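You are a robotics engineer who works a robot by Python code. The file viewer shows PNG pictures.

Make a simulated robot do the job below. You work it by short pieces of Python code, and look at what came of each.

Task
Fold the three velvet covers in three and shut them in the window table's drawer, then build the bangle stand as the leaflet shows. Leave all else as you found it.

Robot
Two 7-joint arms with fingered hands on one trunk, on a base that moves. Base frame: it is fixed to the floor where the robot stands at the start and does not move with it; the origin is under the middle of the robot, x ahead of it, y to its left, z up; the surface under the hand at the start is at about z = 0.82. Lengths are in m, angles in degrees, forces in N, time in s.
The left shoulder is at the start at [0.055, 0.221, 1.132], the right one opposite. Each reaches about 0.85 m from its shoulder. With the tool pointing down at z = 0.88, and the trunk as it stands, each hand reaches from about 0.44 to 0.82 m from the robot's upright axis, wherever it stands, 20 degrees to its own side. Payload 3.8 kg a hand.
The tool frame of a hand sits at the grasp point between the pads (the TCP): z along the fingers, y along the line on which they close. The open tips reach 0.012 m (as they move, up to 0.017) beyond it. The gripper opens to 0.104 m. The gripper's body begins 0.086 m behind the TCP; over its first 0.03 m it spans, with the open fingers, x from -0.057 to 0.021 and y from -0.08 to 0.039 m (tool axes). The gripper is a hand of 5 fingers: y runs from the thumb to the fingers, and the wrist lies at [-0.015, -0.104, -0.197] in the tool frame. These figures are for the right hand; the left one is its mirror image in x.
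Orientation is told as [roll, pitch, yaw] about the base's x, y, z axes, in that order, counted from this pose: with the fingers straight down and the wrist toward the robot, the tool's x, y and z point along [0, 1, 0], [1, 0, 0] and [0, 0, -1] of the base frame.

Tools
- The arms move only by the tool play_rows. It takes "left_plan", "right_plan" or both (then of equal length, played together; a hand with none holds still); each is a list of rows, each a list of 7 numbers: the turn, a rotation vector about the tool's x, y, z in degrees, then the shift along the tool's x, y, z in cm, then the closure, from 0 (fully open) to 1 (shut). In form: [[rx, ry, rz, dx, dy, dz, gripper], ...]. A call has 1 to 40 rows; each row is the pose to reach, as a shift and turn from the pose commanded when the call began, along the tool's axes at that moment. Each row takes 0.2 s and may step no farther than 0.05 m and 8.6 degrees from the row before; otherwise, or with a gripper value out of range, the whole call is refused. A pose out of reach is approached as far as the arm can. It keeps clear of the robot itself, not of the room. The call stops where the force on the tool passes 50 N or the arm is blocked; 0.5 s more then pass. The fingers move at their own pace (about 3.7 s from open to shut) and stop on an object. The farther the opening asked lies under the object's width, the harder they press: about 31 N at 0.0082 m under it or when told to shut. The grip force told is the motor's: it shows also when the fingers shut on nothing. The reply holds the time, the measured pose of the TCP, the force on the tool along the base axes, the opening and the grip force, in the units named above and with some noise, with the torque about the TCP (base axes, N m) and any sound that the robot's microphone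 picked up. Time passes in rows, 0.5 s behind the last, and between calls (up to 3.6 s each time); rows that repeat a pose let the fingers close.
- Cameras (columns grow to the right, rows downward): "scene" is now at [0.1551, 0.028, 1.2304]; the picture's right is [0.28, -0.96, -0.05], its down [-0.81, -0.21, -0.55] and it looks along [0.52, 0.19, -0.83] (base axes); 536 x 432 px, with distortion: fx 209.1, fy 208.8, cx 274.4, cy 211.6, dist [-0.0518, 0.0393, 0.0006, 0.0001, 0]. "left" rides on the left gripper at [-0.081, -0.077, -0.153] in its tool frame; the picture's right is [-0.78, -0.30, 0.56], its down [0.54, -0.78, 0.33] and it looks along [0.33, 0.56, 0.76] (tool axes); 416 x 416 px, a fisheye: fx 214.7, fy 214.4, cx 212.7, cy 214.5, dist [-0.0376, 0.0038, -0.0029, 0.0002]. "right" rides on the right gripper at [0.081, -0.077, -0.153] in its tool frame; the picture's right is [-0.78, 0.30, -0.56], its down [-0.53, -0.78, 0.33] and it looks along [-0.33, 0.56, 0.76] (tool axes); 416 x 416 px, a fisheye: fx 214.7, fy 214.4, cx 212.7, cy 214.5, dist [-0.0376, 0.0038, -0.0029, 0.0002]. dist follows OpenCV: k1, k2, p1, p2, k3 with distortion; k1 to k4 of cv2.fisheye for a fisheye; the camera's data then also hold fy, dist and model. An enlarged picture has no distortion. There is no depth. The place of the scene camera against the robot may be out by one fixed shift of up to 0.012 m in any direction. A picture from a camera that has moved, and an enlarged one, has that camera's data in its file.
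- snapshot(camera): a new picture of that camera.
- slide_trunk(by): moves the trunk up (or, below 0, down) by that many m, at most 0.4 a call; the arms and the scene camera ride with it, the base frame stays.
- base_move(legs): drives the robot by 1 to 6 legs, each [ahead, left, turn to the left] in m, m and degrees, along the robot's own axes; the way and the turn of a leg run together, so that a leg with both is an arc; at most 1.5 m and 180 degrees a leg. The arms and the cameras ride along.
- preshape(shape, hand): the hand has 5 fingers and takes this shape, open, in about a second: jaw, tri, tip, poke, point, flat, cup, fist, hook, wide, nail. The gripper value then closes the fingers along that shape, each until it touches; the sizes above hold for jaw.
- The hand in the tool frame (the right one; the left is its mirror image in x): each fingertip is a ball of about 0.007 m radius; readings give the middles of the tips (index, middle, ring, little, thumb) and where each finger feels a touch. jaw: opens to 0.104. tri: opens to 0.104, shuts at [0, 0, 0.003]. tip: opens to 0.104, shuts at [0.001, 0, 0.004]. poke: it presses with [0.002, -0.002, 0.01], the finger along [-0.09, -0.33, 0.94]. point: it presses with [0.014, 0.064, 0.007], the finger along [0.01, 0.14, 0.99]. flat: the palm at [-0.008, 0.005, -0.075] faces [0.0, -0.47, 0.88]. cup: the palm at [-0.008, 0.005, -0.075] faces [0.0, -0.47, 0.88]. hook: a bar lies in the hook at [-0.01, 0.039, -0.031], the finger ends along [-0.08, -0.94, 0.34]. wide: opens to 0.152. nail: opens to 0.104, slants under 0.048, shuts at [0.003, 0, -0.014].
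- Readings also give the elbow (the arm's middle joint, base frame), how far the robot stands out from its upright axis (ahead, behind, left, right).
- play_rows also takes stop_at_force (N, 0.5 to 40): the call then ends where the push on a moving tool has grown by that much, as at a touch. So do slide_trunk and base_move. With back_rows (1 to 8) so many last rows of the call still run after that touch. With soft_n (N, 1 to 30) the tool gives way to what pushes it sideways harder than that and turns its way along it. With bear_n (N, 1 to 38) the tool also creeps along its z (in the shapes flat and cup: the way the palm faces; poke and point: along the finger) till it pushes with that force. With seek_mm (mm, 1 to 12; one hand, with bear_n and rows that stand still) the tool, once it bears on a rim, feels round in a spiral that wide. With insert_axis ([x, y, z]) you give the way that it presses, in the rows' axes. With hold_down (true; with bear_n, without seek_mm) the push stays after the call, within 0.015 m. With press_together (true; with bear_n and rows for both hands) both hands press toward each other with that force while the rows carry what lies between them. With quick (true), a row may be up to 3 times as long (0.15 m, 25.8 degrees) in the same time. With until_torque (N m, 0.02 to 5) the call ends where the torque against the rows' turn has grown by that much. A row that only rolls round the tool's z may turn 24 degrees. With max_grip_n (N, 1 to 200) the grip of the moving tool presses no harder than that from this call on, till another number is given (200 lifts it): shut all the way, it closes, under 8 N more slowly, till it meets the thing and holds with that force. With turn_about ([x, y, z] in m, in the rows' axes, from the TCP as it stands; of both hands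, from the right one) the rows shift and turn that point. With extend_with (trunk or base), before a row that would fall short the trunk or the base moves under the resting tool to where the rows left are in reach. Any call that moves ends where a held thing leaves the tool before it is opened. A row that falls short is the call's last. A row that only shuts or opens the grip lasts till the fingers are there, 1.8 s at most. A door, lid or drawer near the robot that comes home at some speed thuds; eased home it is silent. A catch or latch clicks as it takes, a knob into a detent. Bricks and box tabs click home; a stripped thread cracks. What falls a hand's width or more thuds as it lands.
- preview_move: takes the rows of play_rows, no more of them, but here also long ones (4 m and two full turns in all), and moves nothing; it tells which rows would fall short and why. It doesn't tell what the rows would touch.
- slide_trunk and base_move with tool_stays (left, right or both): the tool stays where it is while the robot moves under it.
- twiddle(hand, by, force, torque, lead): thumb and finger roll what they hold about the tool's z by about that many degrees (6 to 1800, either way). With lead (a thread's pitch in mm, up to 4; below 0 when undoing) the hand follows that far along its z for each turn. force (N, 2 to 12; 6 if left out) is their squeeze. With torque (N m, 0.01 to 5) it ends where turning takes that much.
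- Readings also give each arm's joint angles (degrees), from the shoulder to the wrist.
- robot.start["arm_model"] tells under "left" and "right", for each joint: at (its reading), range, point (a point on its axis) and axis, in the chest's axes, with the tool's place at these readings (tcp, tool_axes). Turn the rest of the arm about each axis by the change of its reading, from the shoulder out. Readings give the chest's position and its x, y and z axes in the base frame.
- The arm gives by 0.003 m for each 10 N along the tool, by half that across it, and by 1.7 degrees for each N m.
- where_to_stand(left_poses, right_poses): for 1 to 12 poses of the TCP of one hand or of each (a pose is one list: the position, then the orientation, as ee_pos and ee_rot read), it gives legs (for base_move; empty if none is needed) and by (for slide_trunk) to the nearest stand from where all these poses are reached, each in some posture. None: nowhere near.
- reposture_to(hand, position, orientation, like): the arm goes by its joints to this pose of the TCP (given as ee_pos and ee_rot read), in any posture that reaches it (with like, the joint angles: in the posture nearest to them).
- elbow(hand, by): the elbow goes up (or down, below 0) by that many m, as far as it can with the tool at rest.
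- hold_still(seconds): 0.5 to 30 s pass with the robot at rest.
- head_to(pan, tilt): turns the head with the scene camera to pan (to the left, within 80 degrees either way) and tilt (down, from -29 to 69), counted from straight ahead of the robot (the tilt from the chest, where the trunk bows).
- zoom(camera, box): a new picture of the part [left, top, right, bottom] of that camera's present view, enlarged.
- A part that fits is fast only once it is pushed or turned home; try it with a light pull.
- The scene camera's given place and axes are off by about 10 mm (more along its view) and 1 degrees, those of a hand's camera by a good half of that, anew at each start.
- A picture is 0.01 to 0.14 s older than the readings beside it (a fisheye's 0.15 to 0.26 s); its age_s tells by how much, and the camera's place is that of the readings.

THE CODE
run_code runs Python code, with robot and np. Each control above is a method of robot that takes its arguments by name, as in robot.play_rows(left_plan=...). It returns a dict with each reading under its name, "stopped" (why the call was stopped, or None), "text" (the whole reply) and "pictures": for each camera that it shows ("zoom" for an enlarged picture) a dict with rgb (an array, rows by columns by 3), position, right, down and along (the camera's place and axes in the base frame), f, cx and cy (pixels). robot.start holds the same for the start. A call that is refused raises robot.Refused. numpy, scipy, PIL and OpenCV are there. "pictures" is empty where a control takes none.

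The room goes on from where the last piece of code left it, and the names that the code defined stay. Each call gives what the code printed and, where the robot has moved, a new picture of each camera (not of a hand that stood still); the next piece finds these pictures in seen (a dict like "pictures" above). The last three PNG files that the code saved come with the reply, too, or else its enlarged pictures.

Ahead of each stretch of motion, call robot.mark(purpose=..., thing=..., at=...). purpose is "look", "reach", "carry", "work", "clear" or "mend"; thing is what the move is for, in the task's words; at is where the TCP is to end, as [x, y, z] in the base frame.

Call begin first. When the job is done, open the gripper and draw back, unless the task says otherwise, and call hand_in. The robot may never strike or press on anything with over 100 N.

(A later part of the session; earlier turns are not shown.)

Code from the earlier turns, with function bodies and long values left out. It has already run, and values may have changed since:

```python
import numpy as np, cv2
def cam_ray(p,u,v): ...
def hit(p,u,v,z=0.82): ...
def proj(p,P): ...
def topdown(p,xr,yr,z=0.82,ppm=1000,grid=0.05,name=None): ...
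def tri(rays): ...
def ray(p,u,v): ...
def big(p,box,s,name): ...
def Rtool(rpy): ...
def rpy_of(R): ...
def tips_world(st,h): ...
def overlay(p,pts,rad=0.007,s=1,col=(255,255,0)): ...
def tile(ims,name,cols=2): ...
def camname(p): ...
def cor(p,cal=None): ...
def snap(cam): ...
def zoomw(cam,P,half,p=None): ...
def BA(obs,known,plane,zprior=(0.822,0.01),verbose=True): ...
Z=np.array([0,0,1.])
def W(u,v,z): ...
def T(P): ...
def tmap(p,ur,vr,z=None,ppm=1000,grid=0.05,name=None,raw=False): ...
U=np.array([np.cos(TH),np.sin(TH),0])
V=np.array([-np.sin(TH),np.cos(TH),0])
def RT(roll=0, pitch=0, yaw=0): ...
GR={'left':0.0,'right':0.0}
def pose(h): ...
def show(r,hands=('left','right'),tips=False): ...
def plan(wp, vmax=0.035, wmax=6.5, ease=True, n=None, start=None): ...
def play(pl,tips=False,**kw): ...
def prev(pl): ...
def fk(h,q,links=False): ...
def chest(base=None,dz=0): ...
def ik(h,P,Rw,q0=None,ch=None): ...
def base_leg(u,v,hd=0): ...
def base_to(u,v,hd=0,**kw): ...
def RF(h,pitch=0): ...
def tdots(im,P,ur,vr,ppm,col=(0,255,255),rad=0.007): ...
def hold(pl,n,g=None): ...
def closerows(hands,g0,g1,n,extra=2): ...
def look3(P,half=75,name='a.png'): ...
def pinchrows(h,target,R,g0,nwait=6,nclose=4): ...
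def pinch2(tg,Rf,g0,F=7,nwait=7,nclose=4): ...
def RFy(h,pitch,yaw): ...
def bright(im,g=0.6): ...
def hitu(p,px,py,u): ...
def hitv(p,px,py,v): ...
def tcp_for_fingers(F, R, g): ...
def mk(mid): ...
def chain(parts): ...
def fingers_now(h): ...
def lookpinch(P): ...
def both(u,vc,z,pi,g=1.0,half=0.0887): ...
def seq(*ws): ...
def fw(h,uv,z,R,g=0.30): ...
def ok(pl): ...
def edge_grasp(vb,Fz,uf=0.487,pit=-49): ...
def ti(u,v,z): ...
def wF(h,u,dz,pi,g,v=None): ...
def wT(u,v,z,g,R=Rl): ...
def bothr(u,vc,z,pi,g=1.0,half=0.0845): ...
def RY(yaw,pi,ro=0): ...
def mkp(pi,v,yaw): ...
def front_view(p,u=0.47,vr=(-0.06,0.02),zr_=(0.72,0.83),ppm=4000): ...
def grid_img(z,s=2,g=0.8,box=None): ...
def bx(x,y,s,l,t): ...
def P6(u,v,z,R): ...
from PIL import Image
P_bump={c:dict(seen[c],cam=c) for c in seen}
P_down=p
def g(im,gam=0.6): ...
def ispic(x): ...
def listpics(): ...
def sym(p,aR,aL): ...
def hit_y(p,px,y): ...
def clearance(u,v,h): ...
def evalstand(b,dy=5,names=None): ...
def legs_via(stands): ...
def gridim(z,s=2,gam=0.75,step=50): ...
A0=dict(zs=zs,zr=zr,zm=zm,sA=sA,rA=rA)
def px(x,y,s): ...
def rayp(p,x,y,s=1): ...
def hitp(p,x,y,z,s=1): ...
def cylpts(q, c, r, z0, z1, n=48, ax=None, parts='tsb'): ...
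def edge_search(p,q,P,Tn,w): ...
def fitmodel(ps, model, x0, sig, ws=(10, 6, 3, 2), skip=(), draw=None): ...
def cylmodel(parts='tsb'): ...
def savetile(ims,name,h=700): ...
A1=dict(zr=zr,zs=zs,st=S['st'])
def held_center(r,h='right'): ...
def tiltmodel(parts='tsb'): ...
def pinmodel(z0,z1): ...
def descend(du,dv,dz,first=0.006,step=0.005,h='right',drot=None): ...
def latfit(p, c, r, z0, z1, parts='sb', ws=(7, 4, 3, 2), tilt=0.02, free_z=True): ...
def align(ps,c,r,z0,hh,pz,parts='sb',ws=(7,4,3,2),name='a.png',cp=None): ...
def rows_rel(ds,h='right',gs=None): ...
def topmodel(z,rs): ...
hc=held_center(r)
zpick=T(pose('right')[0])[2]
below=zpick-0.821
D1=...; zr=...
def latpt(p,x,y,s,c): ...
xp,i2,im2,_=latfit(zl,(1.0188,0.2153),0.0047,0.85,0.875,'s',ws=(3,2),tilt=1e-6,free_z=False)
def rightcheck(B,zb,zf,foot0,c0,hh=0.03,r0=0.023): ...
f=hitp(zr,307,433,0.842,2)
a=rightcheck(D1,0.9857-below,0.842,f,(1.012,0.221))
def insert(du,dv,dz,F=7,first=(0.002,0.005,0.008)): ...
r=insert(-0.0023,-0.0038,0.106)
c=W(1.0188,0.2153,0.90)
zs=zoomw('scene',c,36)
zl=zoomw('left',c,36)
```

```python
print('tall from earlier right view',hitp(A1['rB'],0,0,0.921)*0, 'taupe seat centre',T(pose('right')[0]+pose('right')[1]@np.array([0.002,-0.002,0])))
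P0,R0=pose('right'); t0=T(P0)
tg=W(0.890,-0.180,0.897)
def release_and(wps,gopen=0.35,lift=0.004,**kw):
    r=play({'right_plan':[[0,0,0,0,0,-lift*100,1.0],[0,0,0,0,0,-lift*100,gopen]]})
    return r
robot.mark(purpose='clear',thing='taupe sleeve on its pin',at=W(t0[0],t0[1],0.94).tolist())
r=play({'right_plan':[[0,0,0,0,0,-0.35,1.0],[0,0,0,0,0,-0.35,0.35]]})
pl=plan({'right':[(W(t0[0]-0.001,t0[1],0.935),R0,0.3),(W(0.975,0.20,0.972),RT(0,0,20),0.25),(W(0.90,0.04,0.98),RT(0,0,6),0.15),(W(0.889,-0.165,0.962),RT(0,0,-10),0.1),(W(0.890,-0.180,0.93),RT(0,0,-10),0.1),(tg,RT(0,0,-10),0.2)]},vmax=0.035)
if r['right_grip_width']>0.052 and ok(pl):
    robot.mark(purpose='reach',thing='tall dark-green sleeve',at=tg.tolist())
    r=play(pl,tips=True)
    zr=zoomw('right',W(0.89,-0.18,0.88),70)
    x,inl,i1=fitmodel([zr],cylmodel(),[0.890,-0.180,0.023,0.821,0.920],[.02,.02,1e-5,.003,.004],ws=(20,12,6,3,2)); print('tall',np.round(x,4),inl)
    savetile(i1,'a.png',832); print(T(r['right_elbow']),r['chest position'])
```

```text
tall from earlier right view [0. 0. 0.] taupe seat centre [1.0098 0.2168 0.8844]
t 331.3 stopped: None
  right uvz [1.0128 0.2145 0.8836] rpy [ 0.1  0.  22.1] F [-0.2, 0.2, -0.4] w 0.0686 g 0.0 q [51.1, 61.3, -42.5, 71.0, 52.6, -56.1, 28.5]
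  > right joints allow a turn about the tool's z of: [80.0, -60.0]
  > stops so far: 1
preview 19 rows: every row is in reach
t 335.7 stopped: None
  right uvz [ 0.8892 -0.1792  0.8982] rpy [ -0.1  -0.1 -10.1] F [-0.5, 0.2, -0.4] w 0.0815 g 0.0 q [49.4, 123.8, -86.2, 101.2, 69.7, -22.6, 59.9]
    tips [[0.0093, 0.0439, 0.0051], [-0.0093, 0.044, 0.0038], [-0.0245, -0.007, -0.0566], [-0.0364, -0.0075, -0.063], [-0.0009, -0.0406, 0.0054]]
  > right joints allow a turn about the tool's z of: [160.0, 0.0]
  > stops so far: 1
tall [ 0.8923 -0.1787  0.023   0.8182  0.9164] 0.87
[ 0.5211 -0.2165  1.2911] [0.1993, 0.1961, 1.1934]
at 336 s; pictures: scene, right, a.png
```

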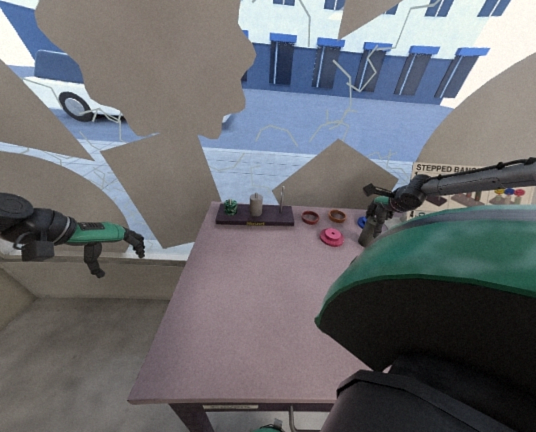

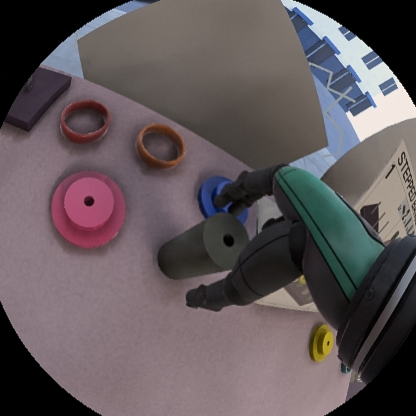

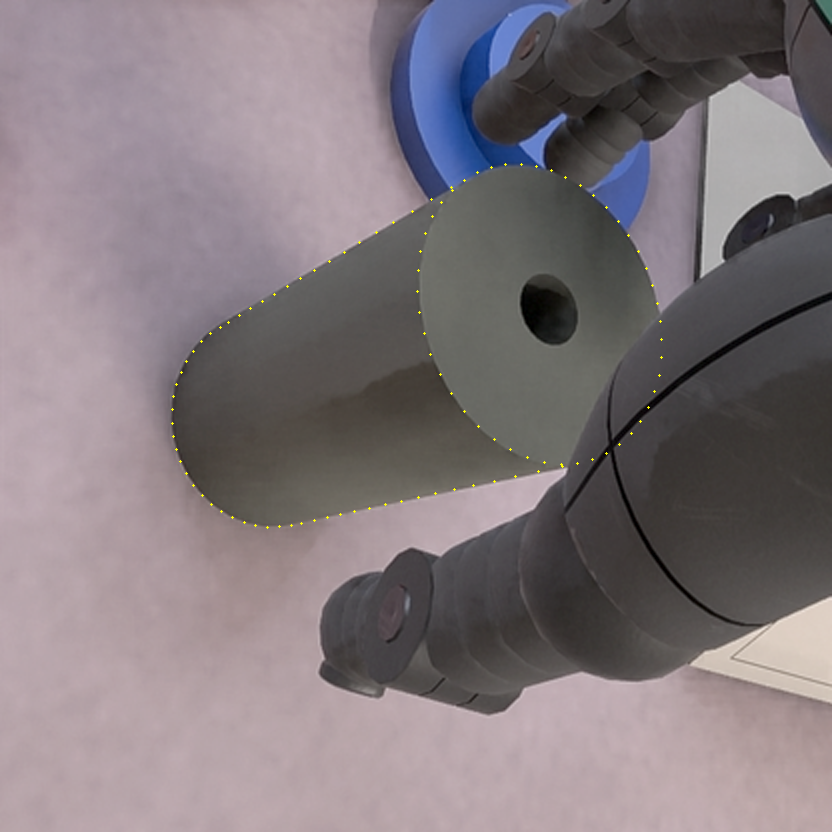

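```python
rD=snap('right')
def discmodel(q,x):
    # u,v,z0, flange r, flange h, hub r, total h
    c=W(x[0],x[1],0)
    P1,T1,l1=cylpts(q,c,x[3],x[2],x[2]+x[4],n=60); P2,T2,l2=cylpts(q,c,x[5],x[2]+x[4],x[2]+x[6],n=48)
    a=np.linspace(0,2*np.pi,16,endpoint=False); e=np.outer(np.cos(a),U)+np.outer(np.sin(a),V)
    return np.vstack([P1,P2,W(x[0],x[1],x[2]+x[6])+0.0054*e]),np.vstack([T1,T2,np.cross(Z,e)]),np.concatenate([np.char.add('f',l1),np.char.add('h',l2),['o']*16])
zk=zoomw('right',W(0.902,-0.065,0.835),50,rD); zy=zoomw('right',W(0.785,-0.524,0.835),28,rD); zrg=zoomw('right',W(1.03,-0.05,0.83),70,rD)
c=hitp(rD,89,201,0.845); print('pink',c)
x,inl,i1=fitmodel([zk],discmodel,[c[0],c[1],0.819,0.039,0.01,0.024,0.026],[.01,.01,1e-5,.004,.003,.003,.004],ws=(14,8,4,2),skip=('fs','hs')); print('pink',np.round(x,4),inl); xk=x
c=hitp(rD,328,343,0.845); print('yellow',c)
x,inl,i2=fitmodel([zy],discmodel,[c[0],c[1],0.819,*xk[3:]],[.02,.02,1e-5,.002,1e-5,.002,1e-5],ws=(14,8,4,2),skip=('fs','hs')); print('yellow',np.round(x,4),inl)
E1=dict(rD=rD,zk=zk,zy=zy,zrg=zrg)
savetile(i1+i2,'a.png',832); Image.fromarray(gridim(zrg,2.5)).save('b.png')
```

```text
pink [ 0.907  -0.0649  0.845 ]
pink [ 0.908  -0.0644  0.819   0.0419  0.0094  0.0263  0.023 ] 0.97
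yellow [ 0.7979 -0.5048  0.845 ]
yellow [ 0.7974 -0.5114  0.819   0.0408  0.0094  0.0255  0.023 ] 0.98
at 336 s; pictures: a.png, b.png
```

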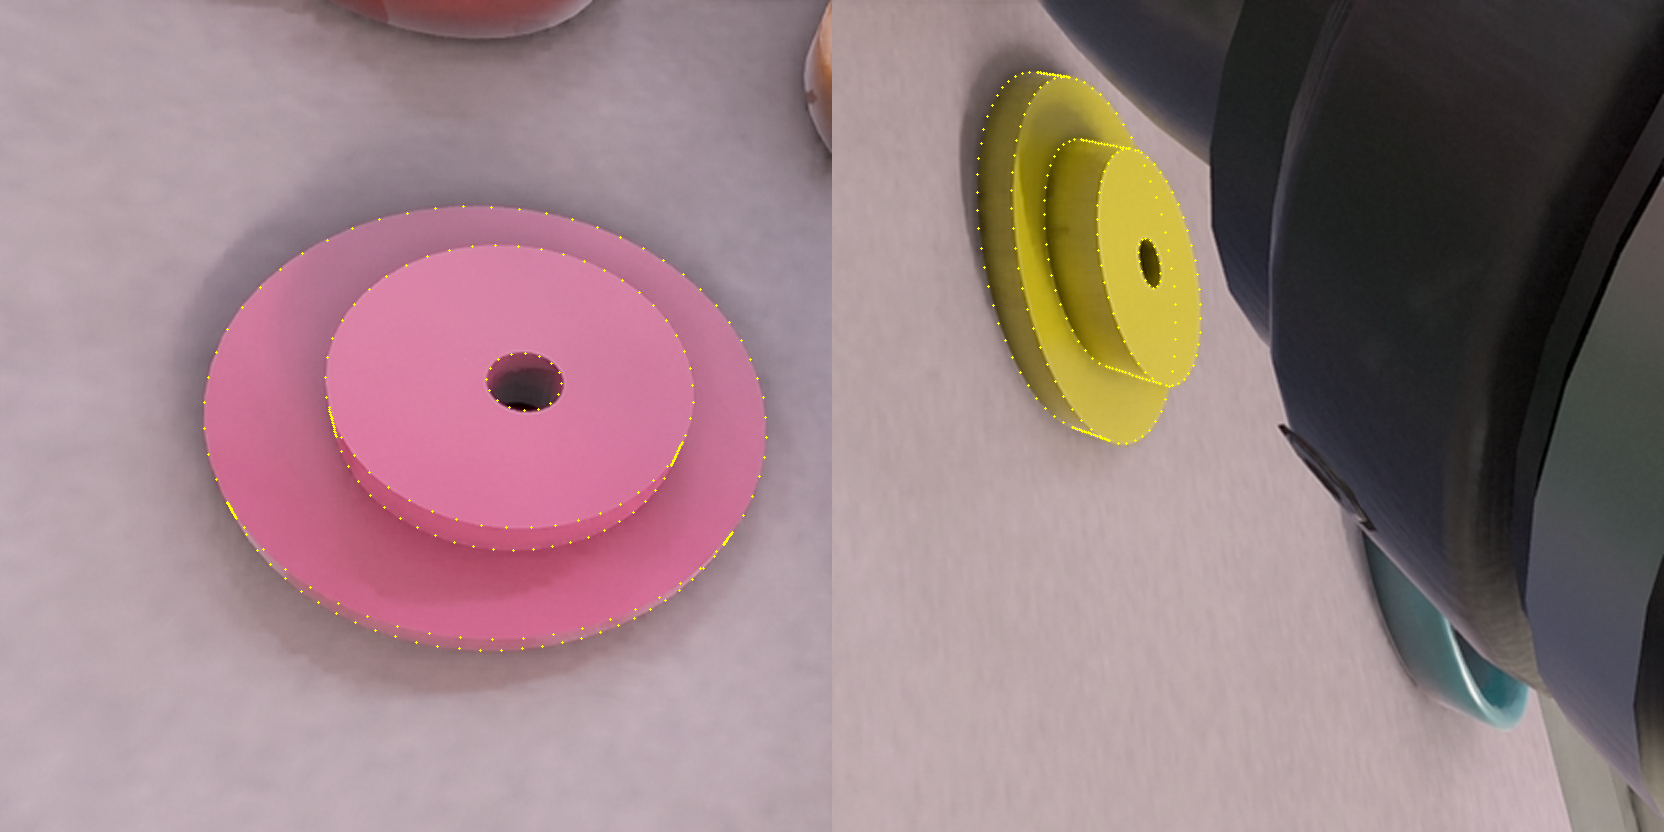

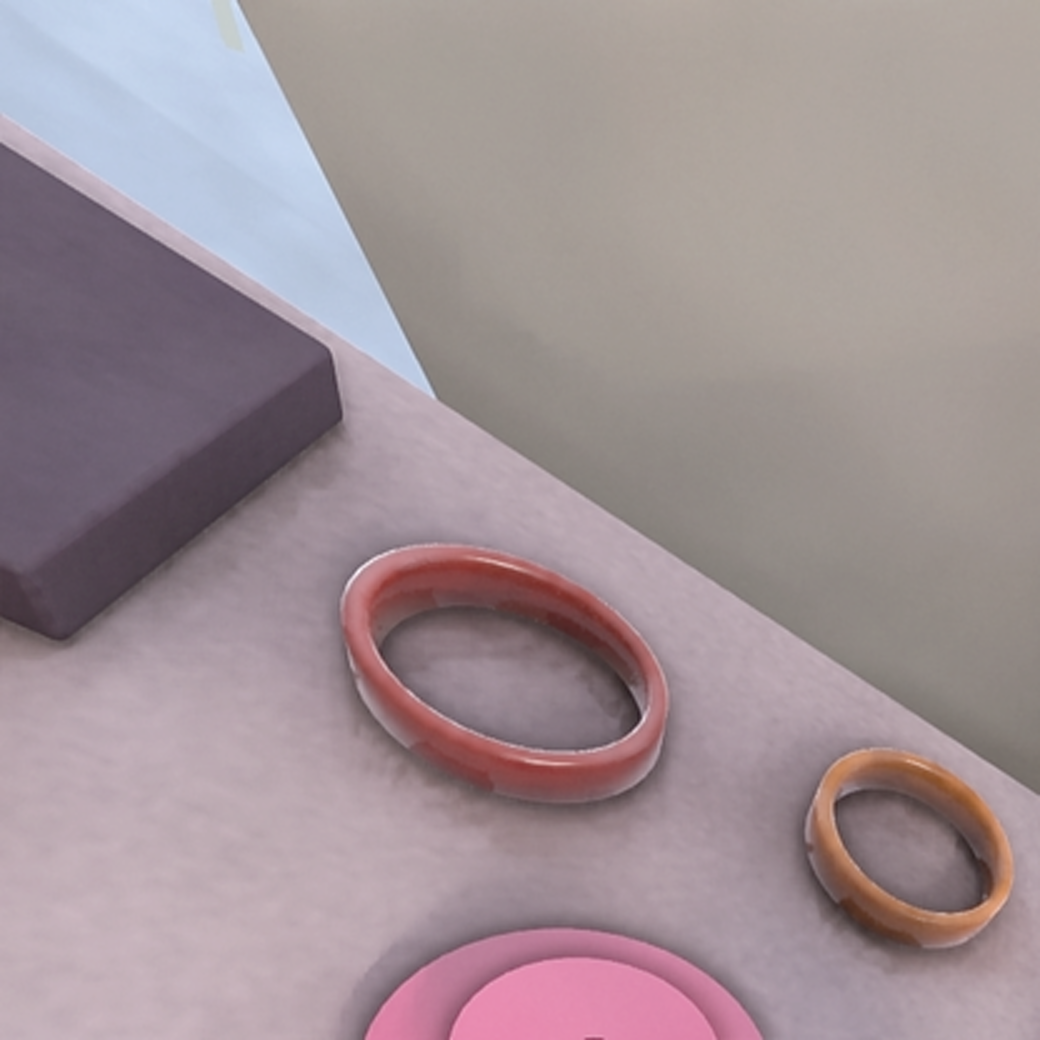

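```python
r=play({'right_plan':[[0,0,0,0.0,0.22,0.4,0.35],[0,0,0,0.0,0.22,0.4,1.0],[0,0,0,0.0,0.22,0.4,1.0]]},tips=True,max_grip_n=18)
hc=held_center(r); print(hc)
zpick=T(pose('right')[0])[2]; below=zpick-0.8195
if r['right_grasp_force']>8 and hc is not None and np.ndim(hc)==1:
    R1=RT(0,0,15); cT=np.array([1.0148,0.1235]); zt_=0.9585+0.010+below
    tg=W(*cT,zt_)-R1@np.array([0.0008,hc[1],0]); t=T(tg)
    pl=plan({'right':[(W(0.895,-0.165,0.94),RT(0,0,-8),1.0),(W(0.955,0.01,zt_+0.005),RT(0,0,6),1.0),(W(t[0]-0.003,t[1]-0.004,zt_+0.018),R1,1.0),(W(t[0],t[1],zt_+0.008),R1,1.0),(tg,R1,1.0)]},vmax=0.03)
    if ok(pl):
        robot.mark(purpose='carry',thing='tall dark-green sleeve onto the tall pin',at=W(t[0],t[1],0.842+below).tolist())
        r=play(pl,tips=True); print(held_center(r))
        c=W(1.0218,0.1197,0.965)
        zs=zoomw('scene',c,28); zl=zoomw('left',c,28); zr=zoomw('right',W(1.015,0.124,0.94),55)
        D2=dict(zr=zr,zs=zs,zl=zl,st=r)
        o=align([zs,zl],(1.0218,0.1197),0.0233,0.972,0.05,(0.925,0.950),ws=(14,7,4,2))
        Image.fromarray(gridim(zr)).save('b.png')
```

```text
t 338.6 stopped: None
  right uvz [ 0.8917 -0.1797  0.8941] rpy [ -0.1   0.  -10.1] F [-0.3, 0.3, -0.4] w 0.0343 g 18.3 q [49.4, 123.0, -86.5, 100.4, 69.4, -22.4, 60.0]
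    tips [[0.009, 0.0212, 0.004], [-0.0086, 0.0223, 0.0044], [-0.0251, -0.0071, -0.062], [-0.0358, -0.0084, -0.0682], [0.0008, -0.0315, 0.0035]]
  > left_mean force: [-0.36, -0.33, 0.02]
  > right_mean force: [-0.38, 0.19, -0.38]
  > right_touch: [[0.0065, 0.0172, 0.004], [-0.0089, 0.0162, 0.0042], -, -, [-0.0001, -0.0256, 0.0039]]
  > right joints allow a turn about the tool's z of: [160.0, 0.0]
  > stops so far: 1
[ 0.0001 -0.0037  0.0219]
preview 16 rows: every row is in reach
t 342.2 stopped: None
  right uvz [1.0181 0.1236 1.0427] rpy [ 0.  -0.1 14.9] F [-0.6, 0.5, -1.1] w 0.0339 g 18.5 q [50.7, 71.6, -22.5, 78.9, 56.2, -76.5, 24.4]
    tips [[0.009, 0.0212, 0.004], [-0.0086, 0.0223, 0.0044], [-0.0255, -0.0045, -0.0659], [-0.0372, -0.0044, -0.0706], [-0.0008, -0.0313, 0.0032]]
  > right_touch: [[0.0071, 0.0173, 0.003], [-0.0089, 0.0167, 0.0044], -, -, [-0.0011, -0.0266, 0.0031]]
  > right joints allow a turn about the tool's z of: [100.0, -70.0]
  > stops so far: 1
[-0.0001 -0.0041  0.0226]
scene L [0.09 1.  ] part s,r,z0,tilt [ 0.0033  0.0237  0.9696 -0.0226] 1.0 pin [0.0008 0.0041] 0.97 pin-part mm -2.42
left L [0.7  0.72] part s,r,z0,tilt [ 0.0026  0.023   0.9715 -0.0182] 1.0 pin [0.001  0.0018] 1.0 pin-part mm -1.57
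offset pin-part (u,v) mm [ 0.27 -2.45]
at 342 s; pictures: scene, right, a.png, b.png
```

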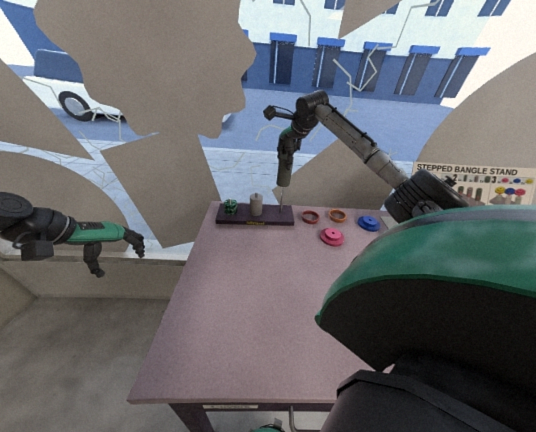

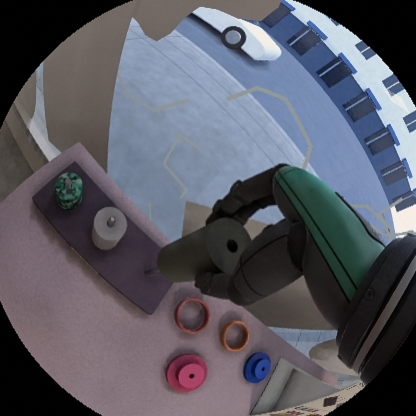

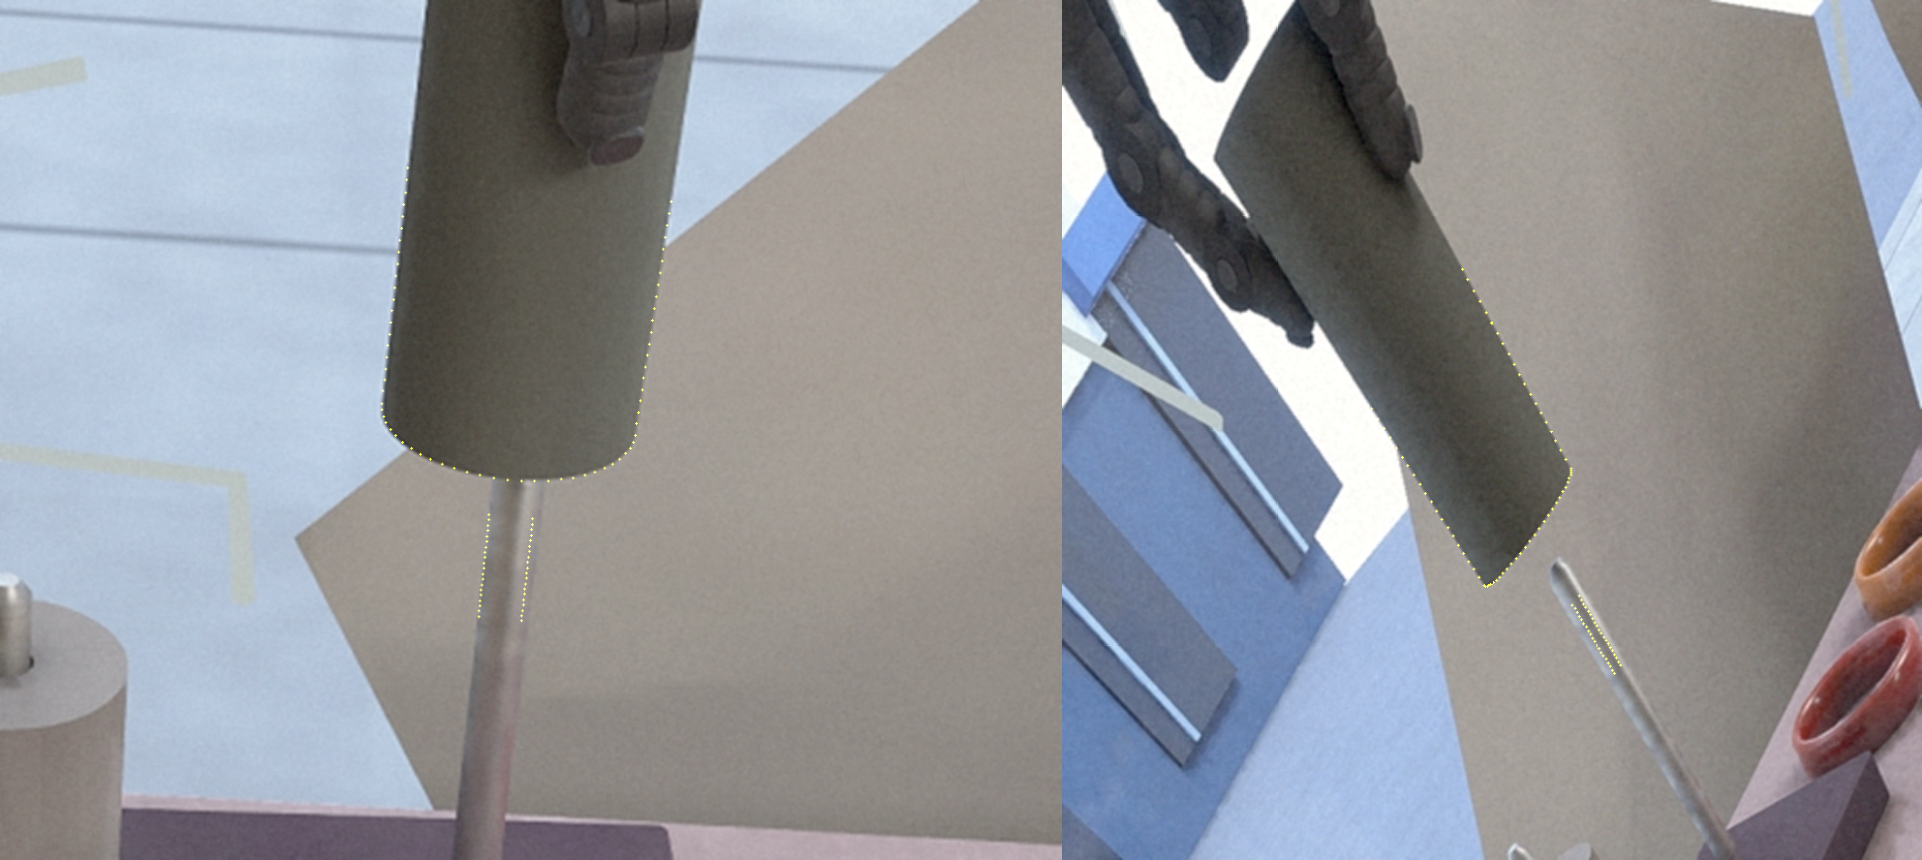

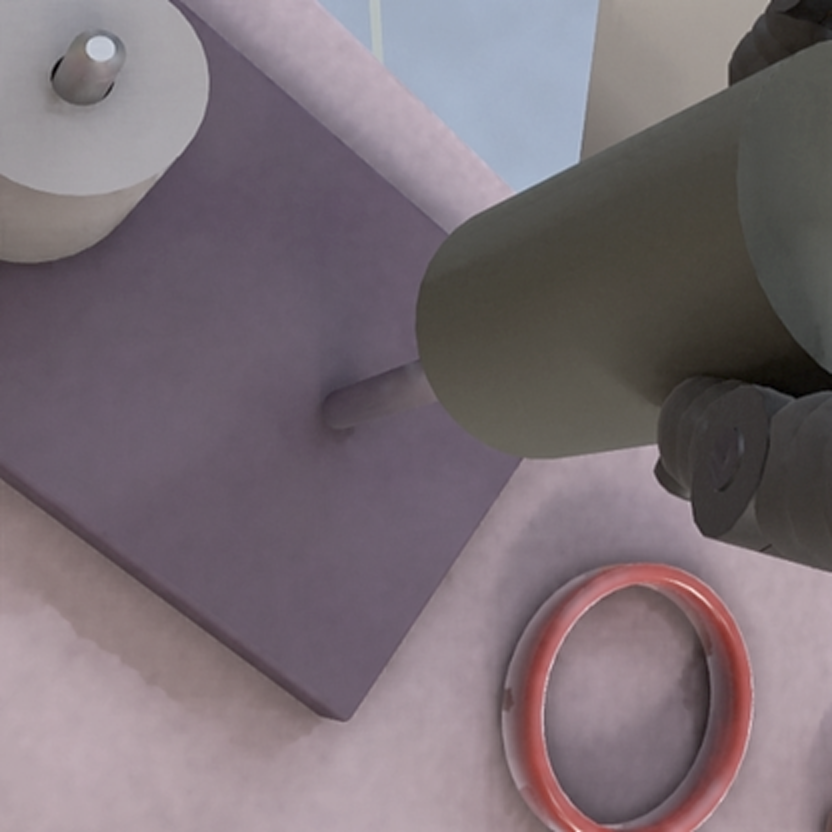

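```python
cc=(1.0218,0.1197)
ps_=latpt(zs,518,490,860/434,cc); pl2=latpt(zl,1558-1062,563,860/416,cc); print(ps_,pl2)
b=np.array([ps_[0]-0.0033,pl2[0]-0.0026]); o=np.linalg.solve(np.array([[0.09,1],[0.7,0.72]]),b); print('offset',o*1000)
f=hitp(zr,341,411,0.841,2); print(f)
a=rightcheck(D2,1.0427-below,0.841,f,(1.016,0.126),hh=0.012)
Image.fromarray(a).save('a.png')
```

```text
(-0.0, 0.9545) (-0.00053, 0.959)
offset [-1.187  -3.1932]
[1.0184 0.1205 0.841 ]
sleeve [1.017  0.1238 0.0226] 0.84 pin [1.0179 0.1215 0.0047] 1.0 pin-part [ 0.8 -2.2]
at 342 s; pictures: a.png
```

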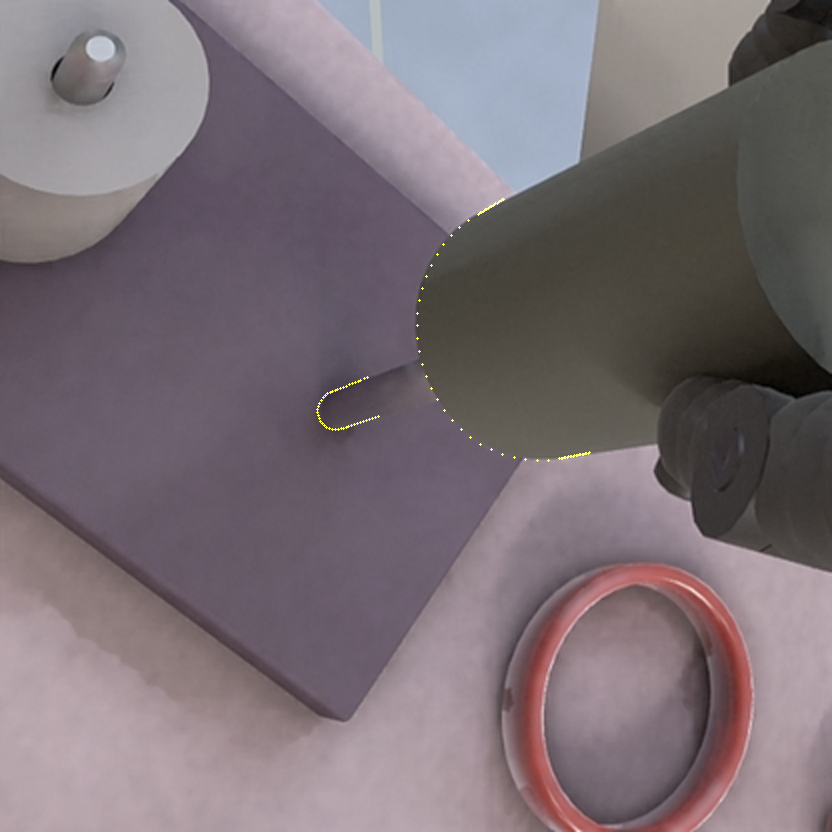

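```python
def insert(du,dv,dz,F=7,first=(0.002,0.005,0.008),rot=(0,0,0)):
    ds=[(du*0.6,dv*0.6,-first[0]),(du,dv,-first[1]),(du,dv,-first[2])]
    n=int(np.ceil((dz-first[2])/0.005)); ds+=[(du,dv,-z) for z in first[2]+(dz-first[2])*np.arange(1,n+1)/n]
    pl=rows_rel(ds); rv=pose('right')[1].T@(rot[0]*U+rot[1]*V+rot[2]*Z)
    for i,row in enumerate(pl['right_plan']): row[:3]=np.round(rv*(0.6 if i==0 else 1),4).tolist()
    if ok(pl): return play(pl,tips=True,stop_at_force=F)
r=insert(-0.0006,-0.0013,0.132,rot=(-1.2,0,0))
c=W(1.0218,0.1197,0.91)
zs=zoomw('scene',c,40); zl=zoomw('left',c,40)
savetile([gridim(zs),gridim(zl)],'a.png')
```

```text
preview 28 rows: every row is in reach
t 348.2 stopped: None
  right uvz [1.0172 0.1224 0.9147] rpy [-1.1 -0.2 14.9] F [0.3, 0.2, 5.0] w 0.0333 g 18.3 q [34.9, 70.7, -24.4, 77.8, 53.8, -59.9, 29.9]
    tips [[0.0083, 0.0215, 0.0035], [-0.0076, 0.0212, 0.0042], [-0.0255, -0.0045, -0.0659], [-0.0372, -0.0044, -0.0706], [0.0009, -0.0303, 0.0028]]
  > right_touch: [[0.0075, 0.0169, 0.0036], [-0.007, 0.0169, 0.0039], -, -, [-0.0003, -0.0266, 0.0028]]
  > right joints allow a turn about the tool's z of: [100.0, -70.0]
  > stops so far: 1
at 348 s; pictures: scene, right, a.png
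```

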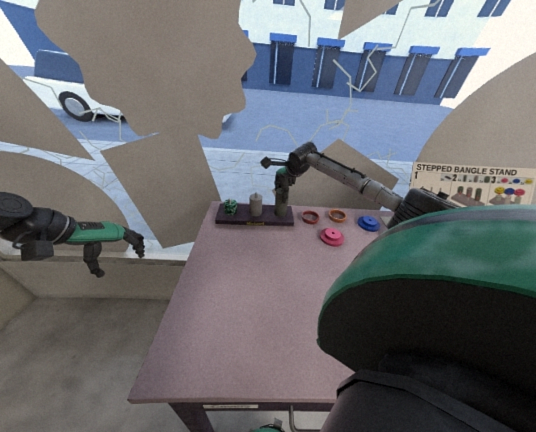

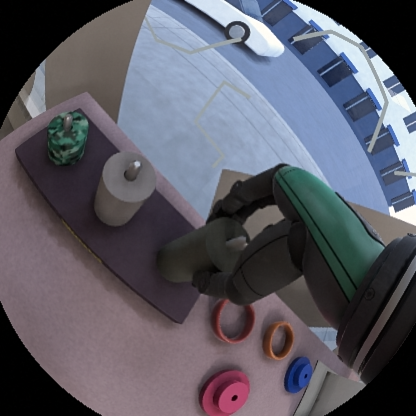

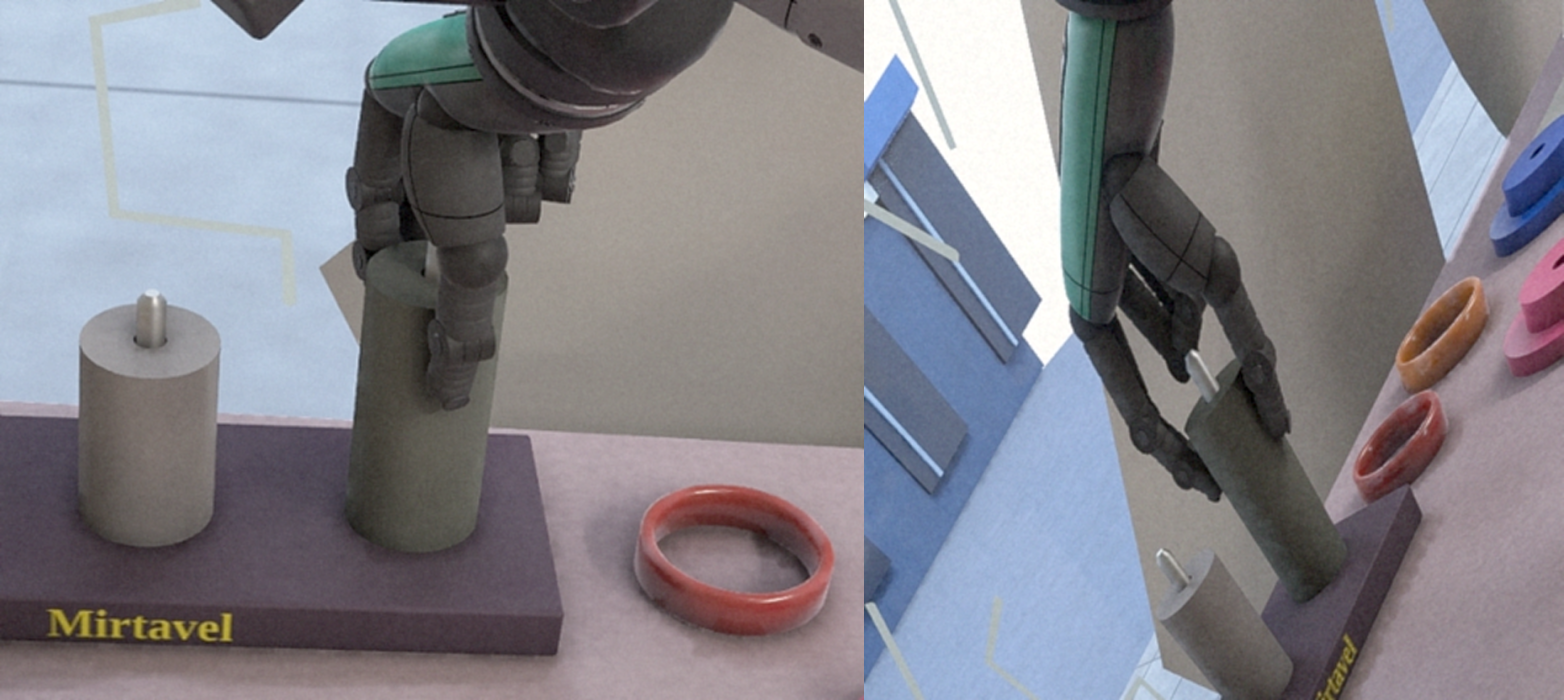

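```python
print('leaflet foot',hitp(P_down,1080,250,0.821,2.5),hitp(P_down,1335,270,0.821,2.5),'rear foot',hitp(P_down,1060,134,0.821,2.5),'seat centre',T(pose('right')[0]+pose('right')[1]@np.array([0.0,-0.004,0])))
o1=rayp(A0['sA'],413,163); o2=rayp(P_bump['scene'],0,0)
P0,R0=pose('right'); t0=T(P0)
tg=W(0.792,-0.520,0.864)
pl0={'right_plan':[[0,0,0,0,0,-0.3,1.0],[0,0,0,0,0,-0.3,0.35]]}
wp={'right':[(W(t0[0]-0.001,t0[1],0.963),R0,0.3),(W(0.975,0.095,0.995),RT(0,0,10),0.25),(W(0.83,-0.12,0.97),RT(0,0,-18),0.2),(W(0.775,-0.38,0.92),RT(0,0,-48),0.2),(W(0.790,-0.51,0.885),RT(0,0,-60),0.18),(tg,RT(0,0,-60),0.18)]}
ok(plan(wp,vmax=0.04))
```

```text
leaflet foot [ 0.8665 -0.3099  0.821 ] [ 0.8624 -0.5721  0.821 ] rear foot [ 1.0562 -0.3058  0.821 ] seat centre [1.0133 0.1214 0.9147]
preview 30 rows: every row is in reach
at 348 s; pictures: scene
```

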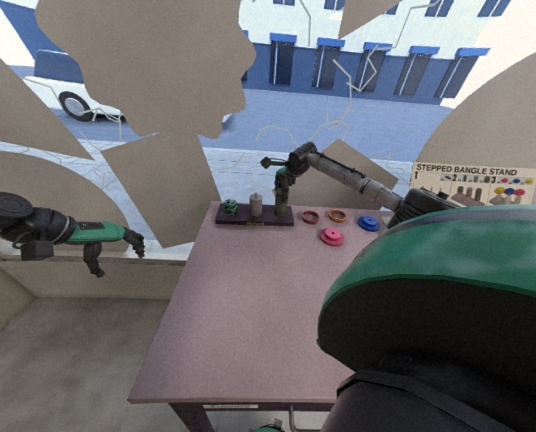

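```python
robot.mark(purpose='clear',thing='tall sleeve on its pin',at=W(t0[0],t0[1],0.965).tolist())
r=play(pl0)
pl=plan(wp,vmax=0.045,wmax=7.5)
if r['right_grip_width']>0.052 and ok(pl):
    robot.mark(purpose='reach',thing='yellow disc',at=W(0.792,-0.52,0.842).tolist())
    r=play(pl,tips=True); print(T(r['right_elbow']),r['chest position'])
    zr=zoomw('right',W(0.792,-0.52,0.835),60)
    Image.fromarray(gridim(zr)).save('a.png')
```

```text
t 350.1 stopped: None
  right uvz [1.017  0.1229 0.9141] rpy [-1.1  0.  14.9] F [-0.5, 0.4, -0.5] w 0.0683 g 0.2 q [34.8, 70.8, -24.4, 78.1, 53.9, -60.2, 30.1]
  > right joints allow a turn about the tool's z of: [100.0, -70.0]
  > stops so far: 1
preview 21 rows: every row is in reach
t 354.8 stopped: None
  right uvz [ 0.7934 -0.521   0.8647] rpy [ -0.    0.1 -60. ] F [-0.5, 0.2, -0.3] w 0.0858 g 0.0 q [74.2, 117.6, -125.3, 51.5, 108.9, -26.2, 43.0]
    tips [[0.0099, 0.0493, 0.0044], [-0.0087, 0.0493, 0.0042], [-0.025, -0.0067, -0.0555], [-0.0359, -0.008, -0.0619], [-0.0004, -0.0506, 0.0032]]
  > right joints allow a turn about the tool's z of: [40.0, -40.0]
  > stops so far: 1
[ 0.5158 -0.2369  1.2151] [0.199, 0.1962, 1.1933]
at 355 s; pictures: scene, right, a.png
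```

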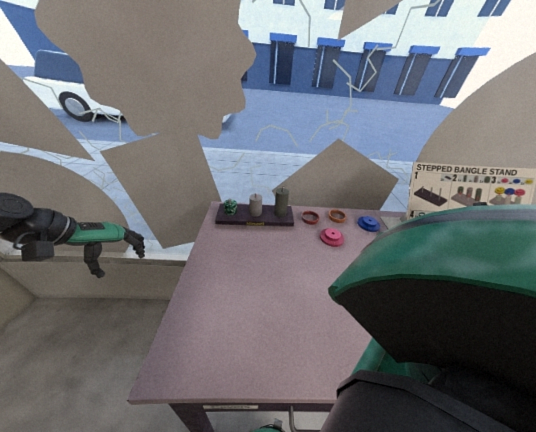

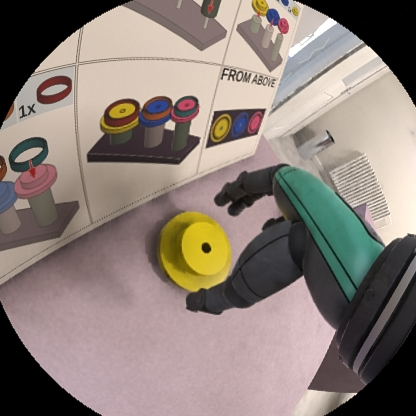

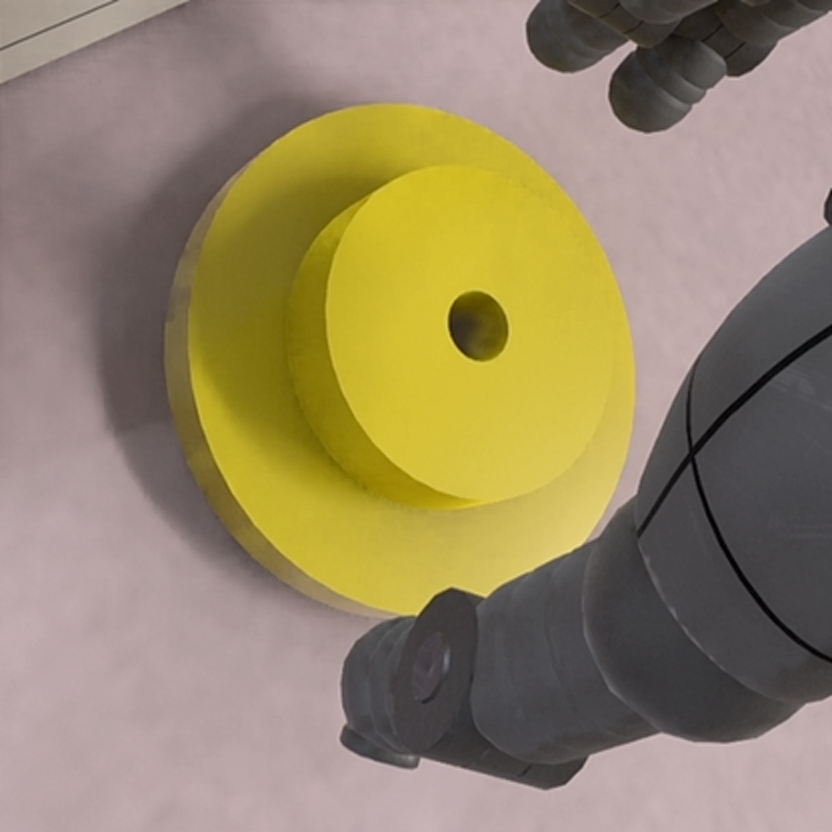

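```python
c=hitp(zr,478,326,0.844,2); print(c)
x,inl,i1=fitmodel([zr],discmodel,[c[0],c[1],0.821,0.0419,0.0094,0.0263,0.023],[.01,.01,1e-5,.002,.002,.002,.002],ws=(12,6,3,2),skip=('fs','hs')); print('yellow',np.round(x,4),inl); xy=x
z1=robot.zoom(camera='right',box=[75,55,285,185])['pictures']['zoom']
savetile(i1+[gridim(z1,2.5,1.0)],'a.png',900)
```

```text
[ 0.7951 -0.5264  0.844 ]
yellow [ 0.7951 -0.5267  0.821   0.0407  0.0094  0.0255  0.0228] 0.96
at 355 s; pictures: a.png
```

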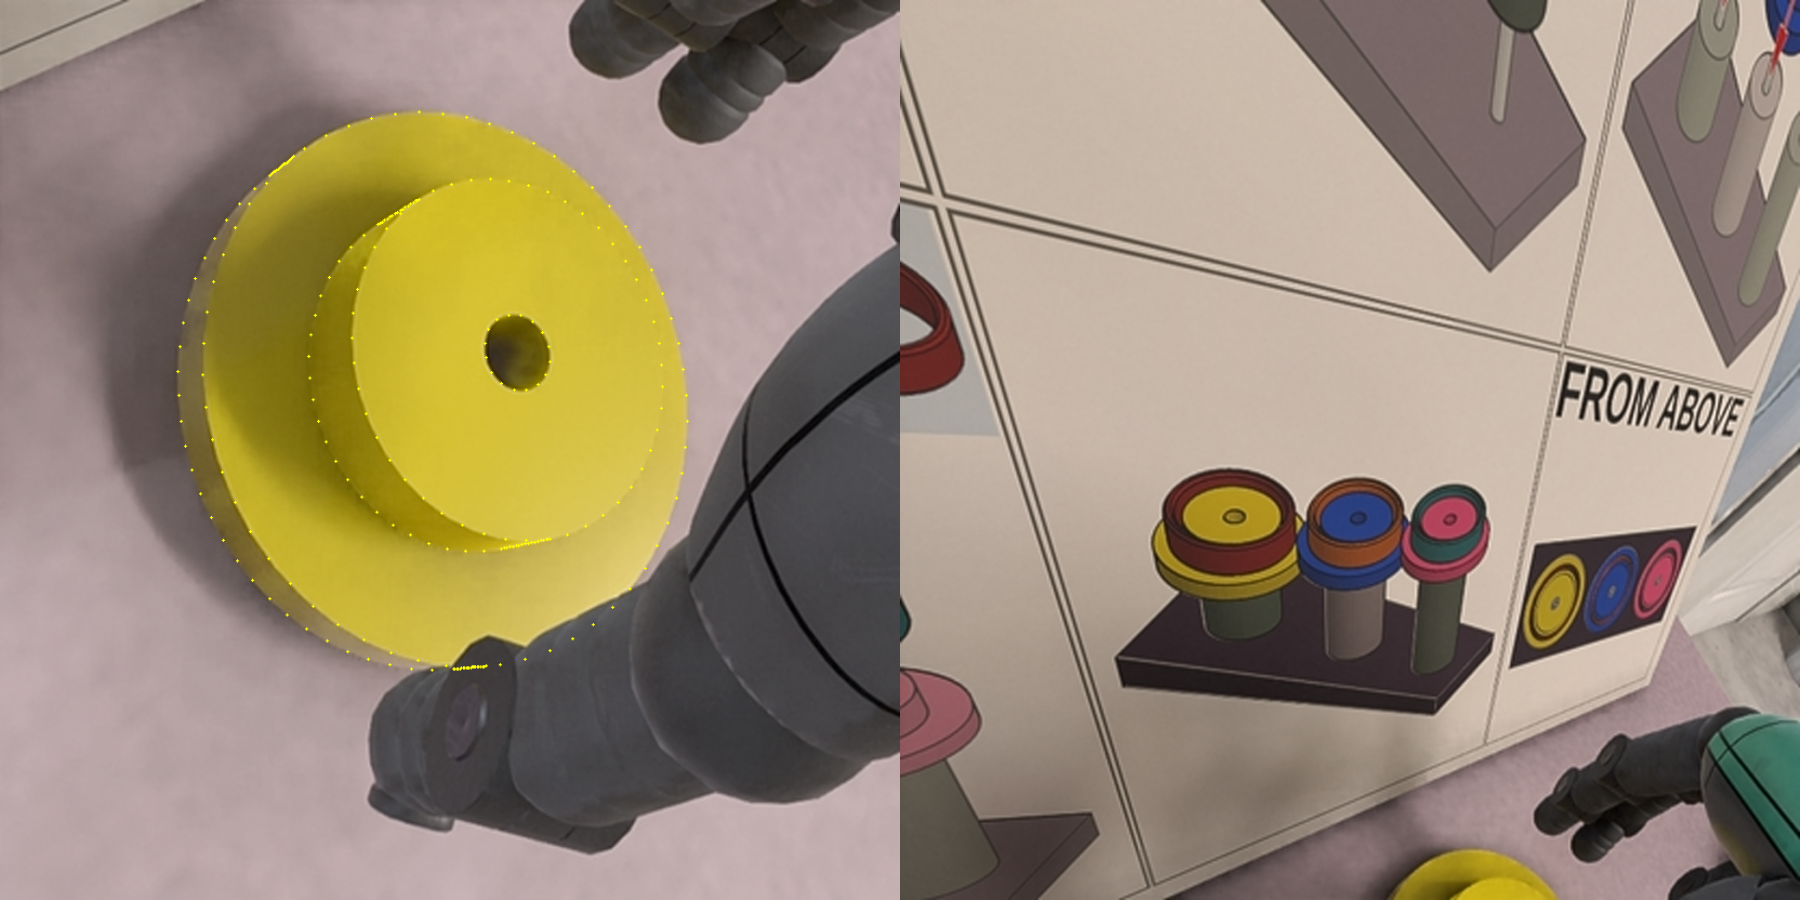

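```python
def to_hub(c,zend,gop=0.42,F=2.5):
    t0=T(pose('right')[0]); du,dv=c[0]-t0[0],c[1]-t0[1]; dz=t0[2]-zend; g0=GR['right']
    zs_=[0.002,0.004,0.006,0.008]; n=int(np.ceil((dz-0.008)/0.0035)); zs_+=list(0.008+(dz-0.008)*np.arange(1,n+1)/n)
    ds=[(du*min(1,(i+1)/3),dv*min(1,(i+1)/3),-z) for i,z in enumerate(zs_)]; gs=[round(g0+(gop-g0)*min(1,(i+1)/4),3) for i in range(len(zs_))]
    pl=rows_rel(ds,gs=gs)
    if ok(pl): return play(pl,tips=True,stop_at_force=F)
r=to_hub((0.794,-0.528),0.834)
zr=zoomw('right',W(0.794,-0.528,0.835),55); Image.fromarray(gridim(zr)).save('a.png')
```

```text
preview 11 rows: every row is in reach
t 357.6 stopped: stopped in row 11 (right hand): the force on the tool changed by as much as was asked; the commanded pose now lies on the row's line, as far along as the tool got
  right uvz [ 0.7953 -0.5288  0.8387] rpy [ -0.    0.1 -60. ] F [-0.1, 0.1, 0.7] w 0.0612 g 0.0 q [86.6, 114.4, -135.8, 43.6, 111.3, -26.0, 38.0]
    tips [[0.0083, 0.0373, 0.0043], [-0.0096, 0.037, 0.0048], [-0.0252, -0.0073, -0.0549], [-0.0362, -0.0087, -0.0617], [0.0001, -0.0374, 0.0035]]
  > right_touch: [-, -, -, -, [0.001, -0.0429, 0.0116]]
  > right joints allow a turn about the tool's z of: [30.0, -20.0]
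  > stops so far: 1
  > stopped in row 11 (right hand): the force on the tool changed by as much as was asked; the commanded pose now lies on the row's line, as far along as the tool got
at 358 s; pictures: scene, right, a.png
```

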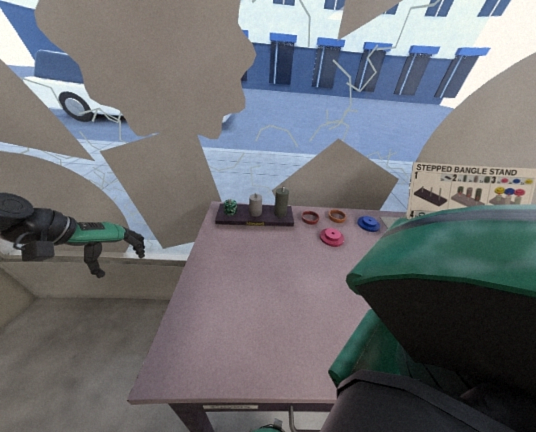

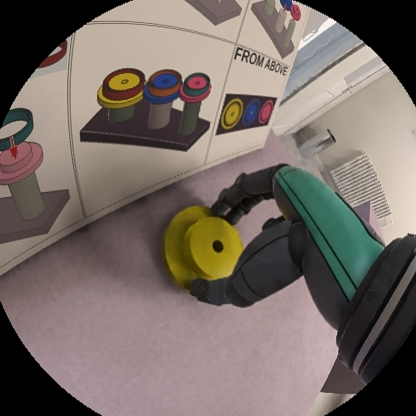

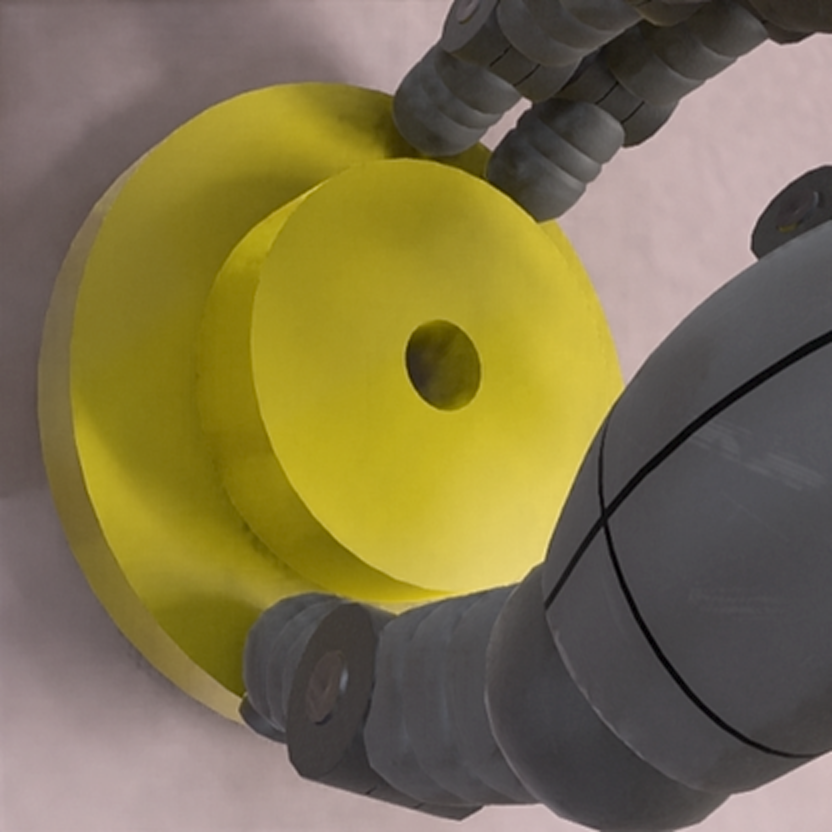

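```python
x,inl,i1=fitmodel([zr],discmodel,[0.7945,-0.527,0.8177,0.0414,0.0094,0.026,0.023],[.01,.01,1e-5,.002,.002,.002,.002],ws=(12,6,3,2),skip=('fs','hs')); print('yellow',np.round(x,4),inl)
P0,R0=pose('right'); print('in tool',np.round((W(x[0],x[1],0.8177)-P0)@R0,4))
r=play({'right_plan':[[0,0,0,0,0,-0.08,0.45],[0,0,0,0,0,-0.08,1.0],[0,0,0,0,0,-0.08,1.0]]},tips=True,max_grip_n=16)
hc=held_center(r); print(hc)
zr=zoomw('right',W(0.794,-0.528,0.835),55); Y0=dict(zr=zr,st=r)
x,inl,i1=fitmodel([zr],discmodel,[0.7945,-0.527,0.8177,0.0414,0.0094,0.026,0.023],[.01,.01,1e-5,.002,.002,.002,.002],ws=(12,6,3,2),skip=('fs','hs')); print('yellow',np.round(x,4),inl)
P0,R0=pose('right'); print('in tool',np.round((W(x[0],x[1],0.8177)-P0)@R0,4))
savetile(i1,'a.png',832)
```

```text
yellow [ 0.7956 -0.5287  0.8177  0.0417  0.0098  0.0261  0.0235] 0.92
in tool [0.0003 0.0002 0.021 ]
t 359.2 stopped: None
  right uvz [ 0.7949 -0.528   0.8388] rpy [ -0.1   0.  -60. ] F [-0.3, 0.4, -0.4] w 0.0465 g 16.1 q [85.5, 114.6, -135.2, 44.4, 111.0, -25.6, 38.8]
    tips [[0.0086, 0.0323, 0.0042], [-0.0091, 0.0321, 0.0032], [-0.0252, -0.0062, -0.0628], [-0.0359, -0.0066, -0.0675], [0.0001, -0.0288, 0.0031]]
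  > left_mean force: [-0.29, -0.31, -0.32]
  > right_mean force: [-0.44, 0.38, -0.31]
  > right_touch: [[0.008, 0.0268, 0.0047], [-0.0071, 0.0279, 0.003], -, -, [-0.0015, -0.0234, 0.003]]
  > right joints allow a turn about the tool's z of: [30.0, -20.0]
  > stops so far: 1
[-0.0014  0.0026  0.026 ]
yellow [ 0.7968 -0.5317  0.8177  0.0433  0.001   0.0266  0.0213] 0.72
in tool [-0.0002  0.0041  0.0211]
at 359 s; pictures: scene, right, a.png
```

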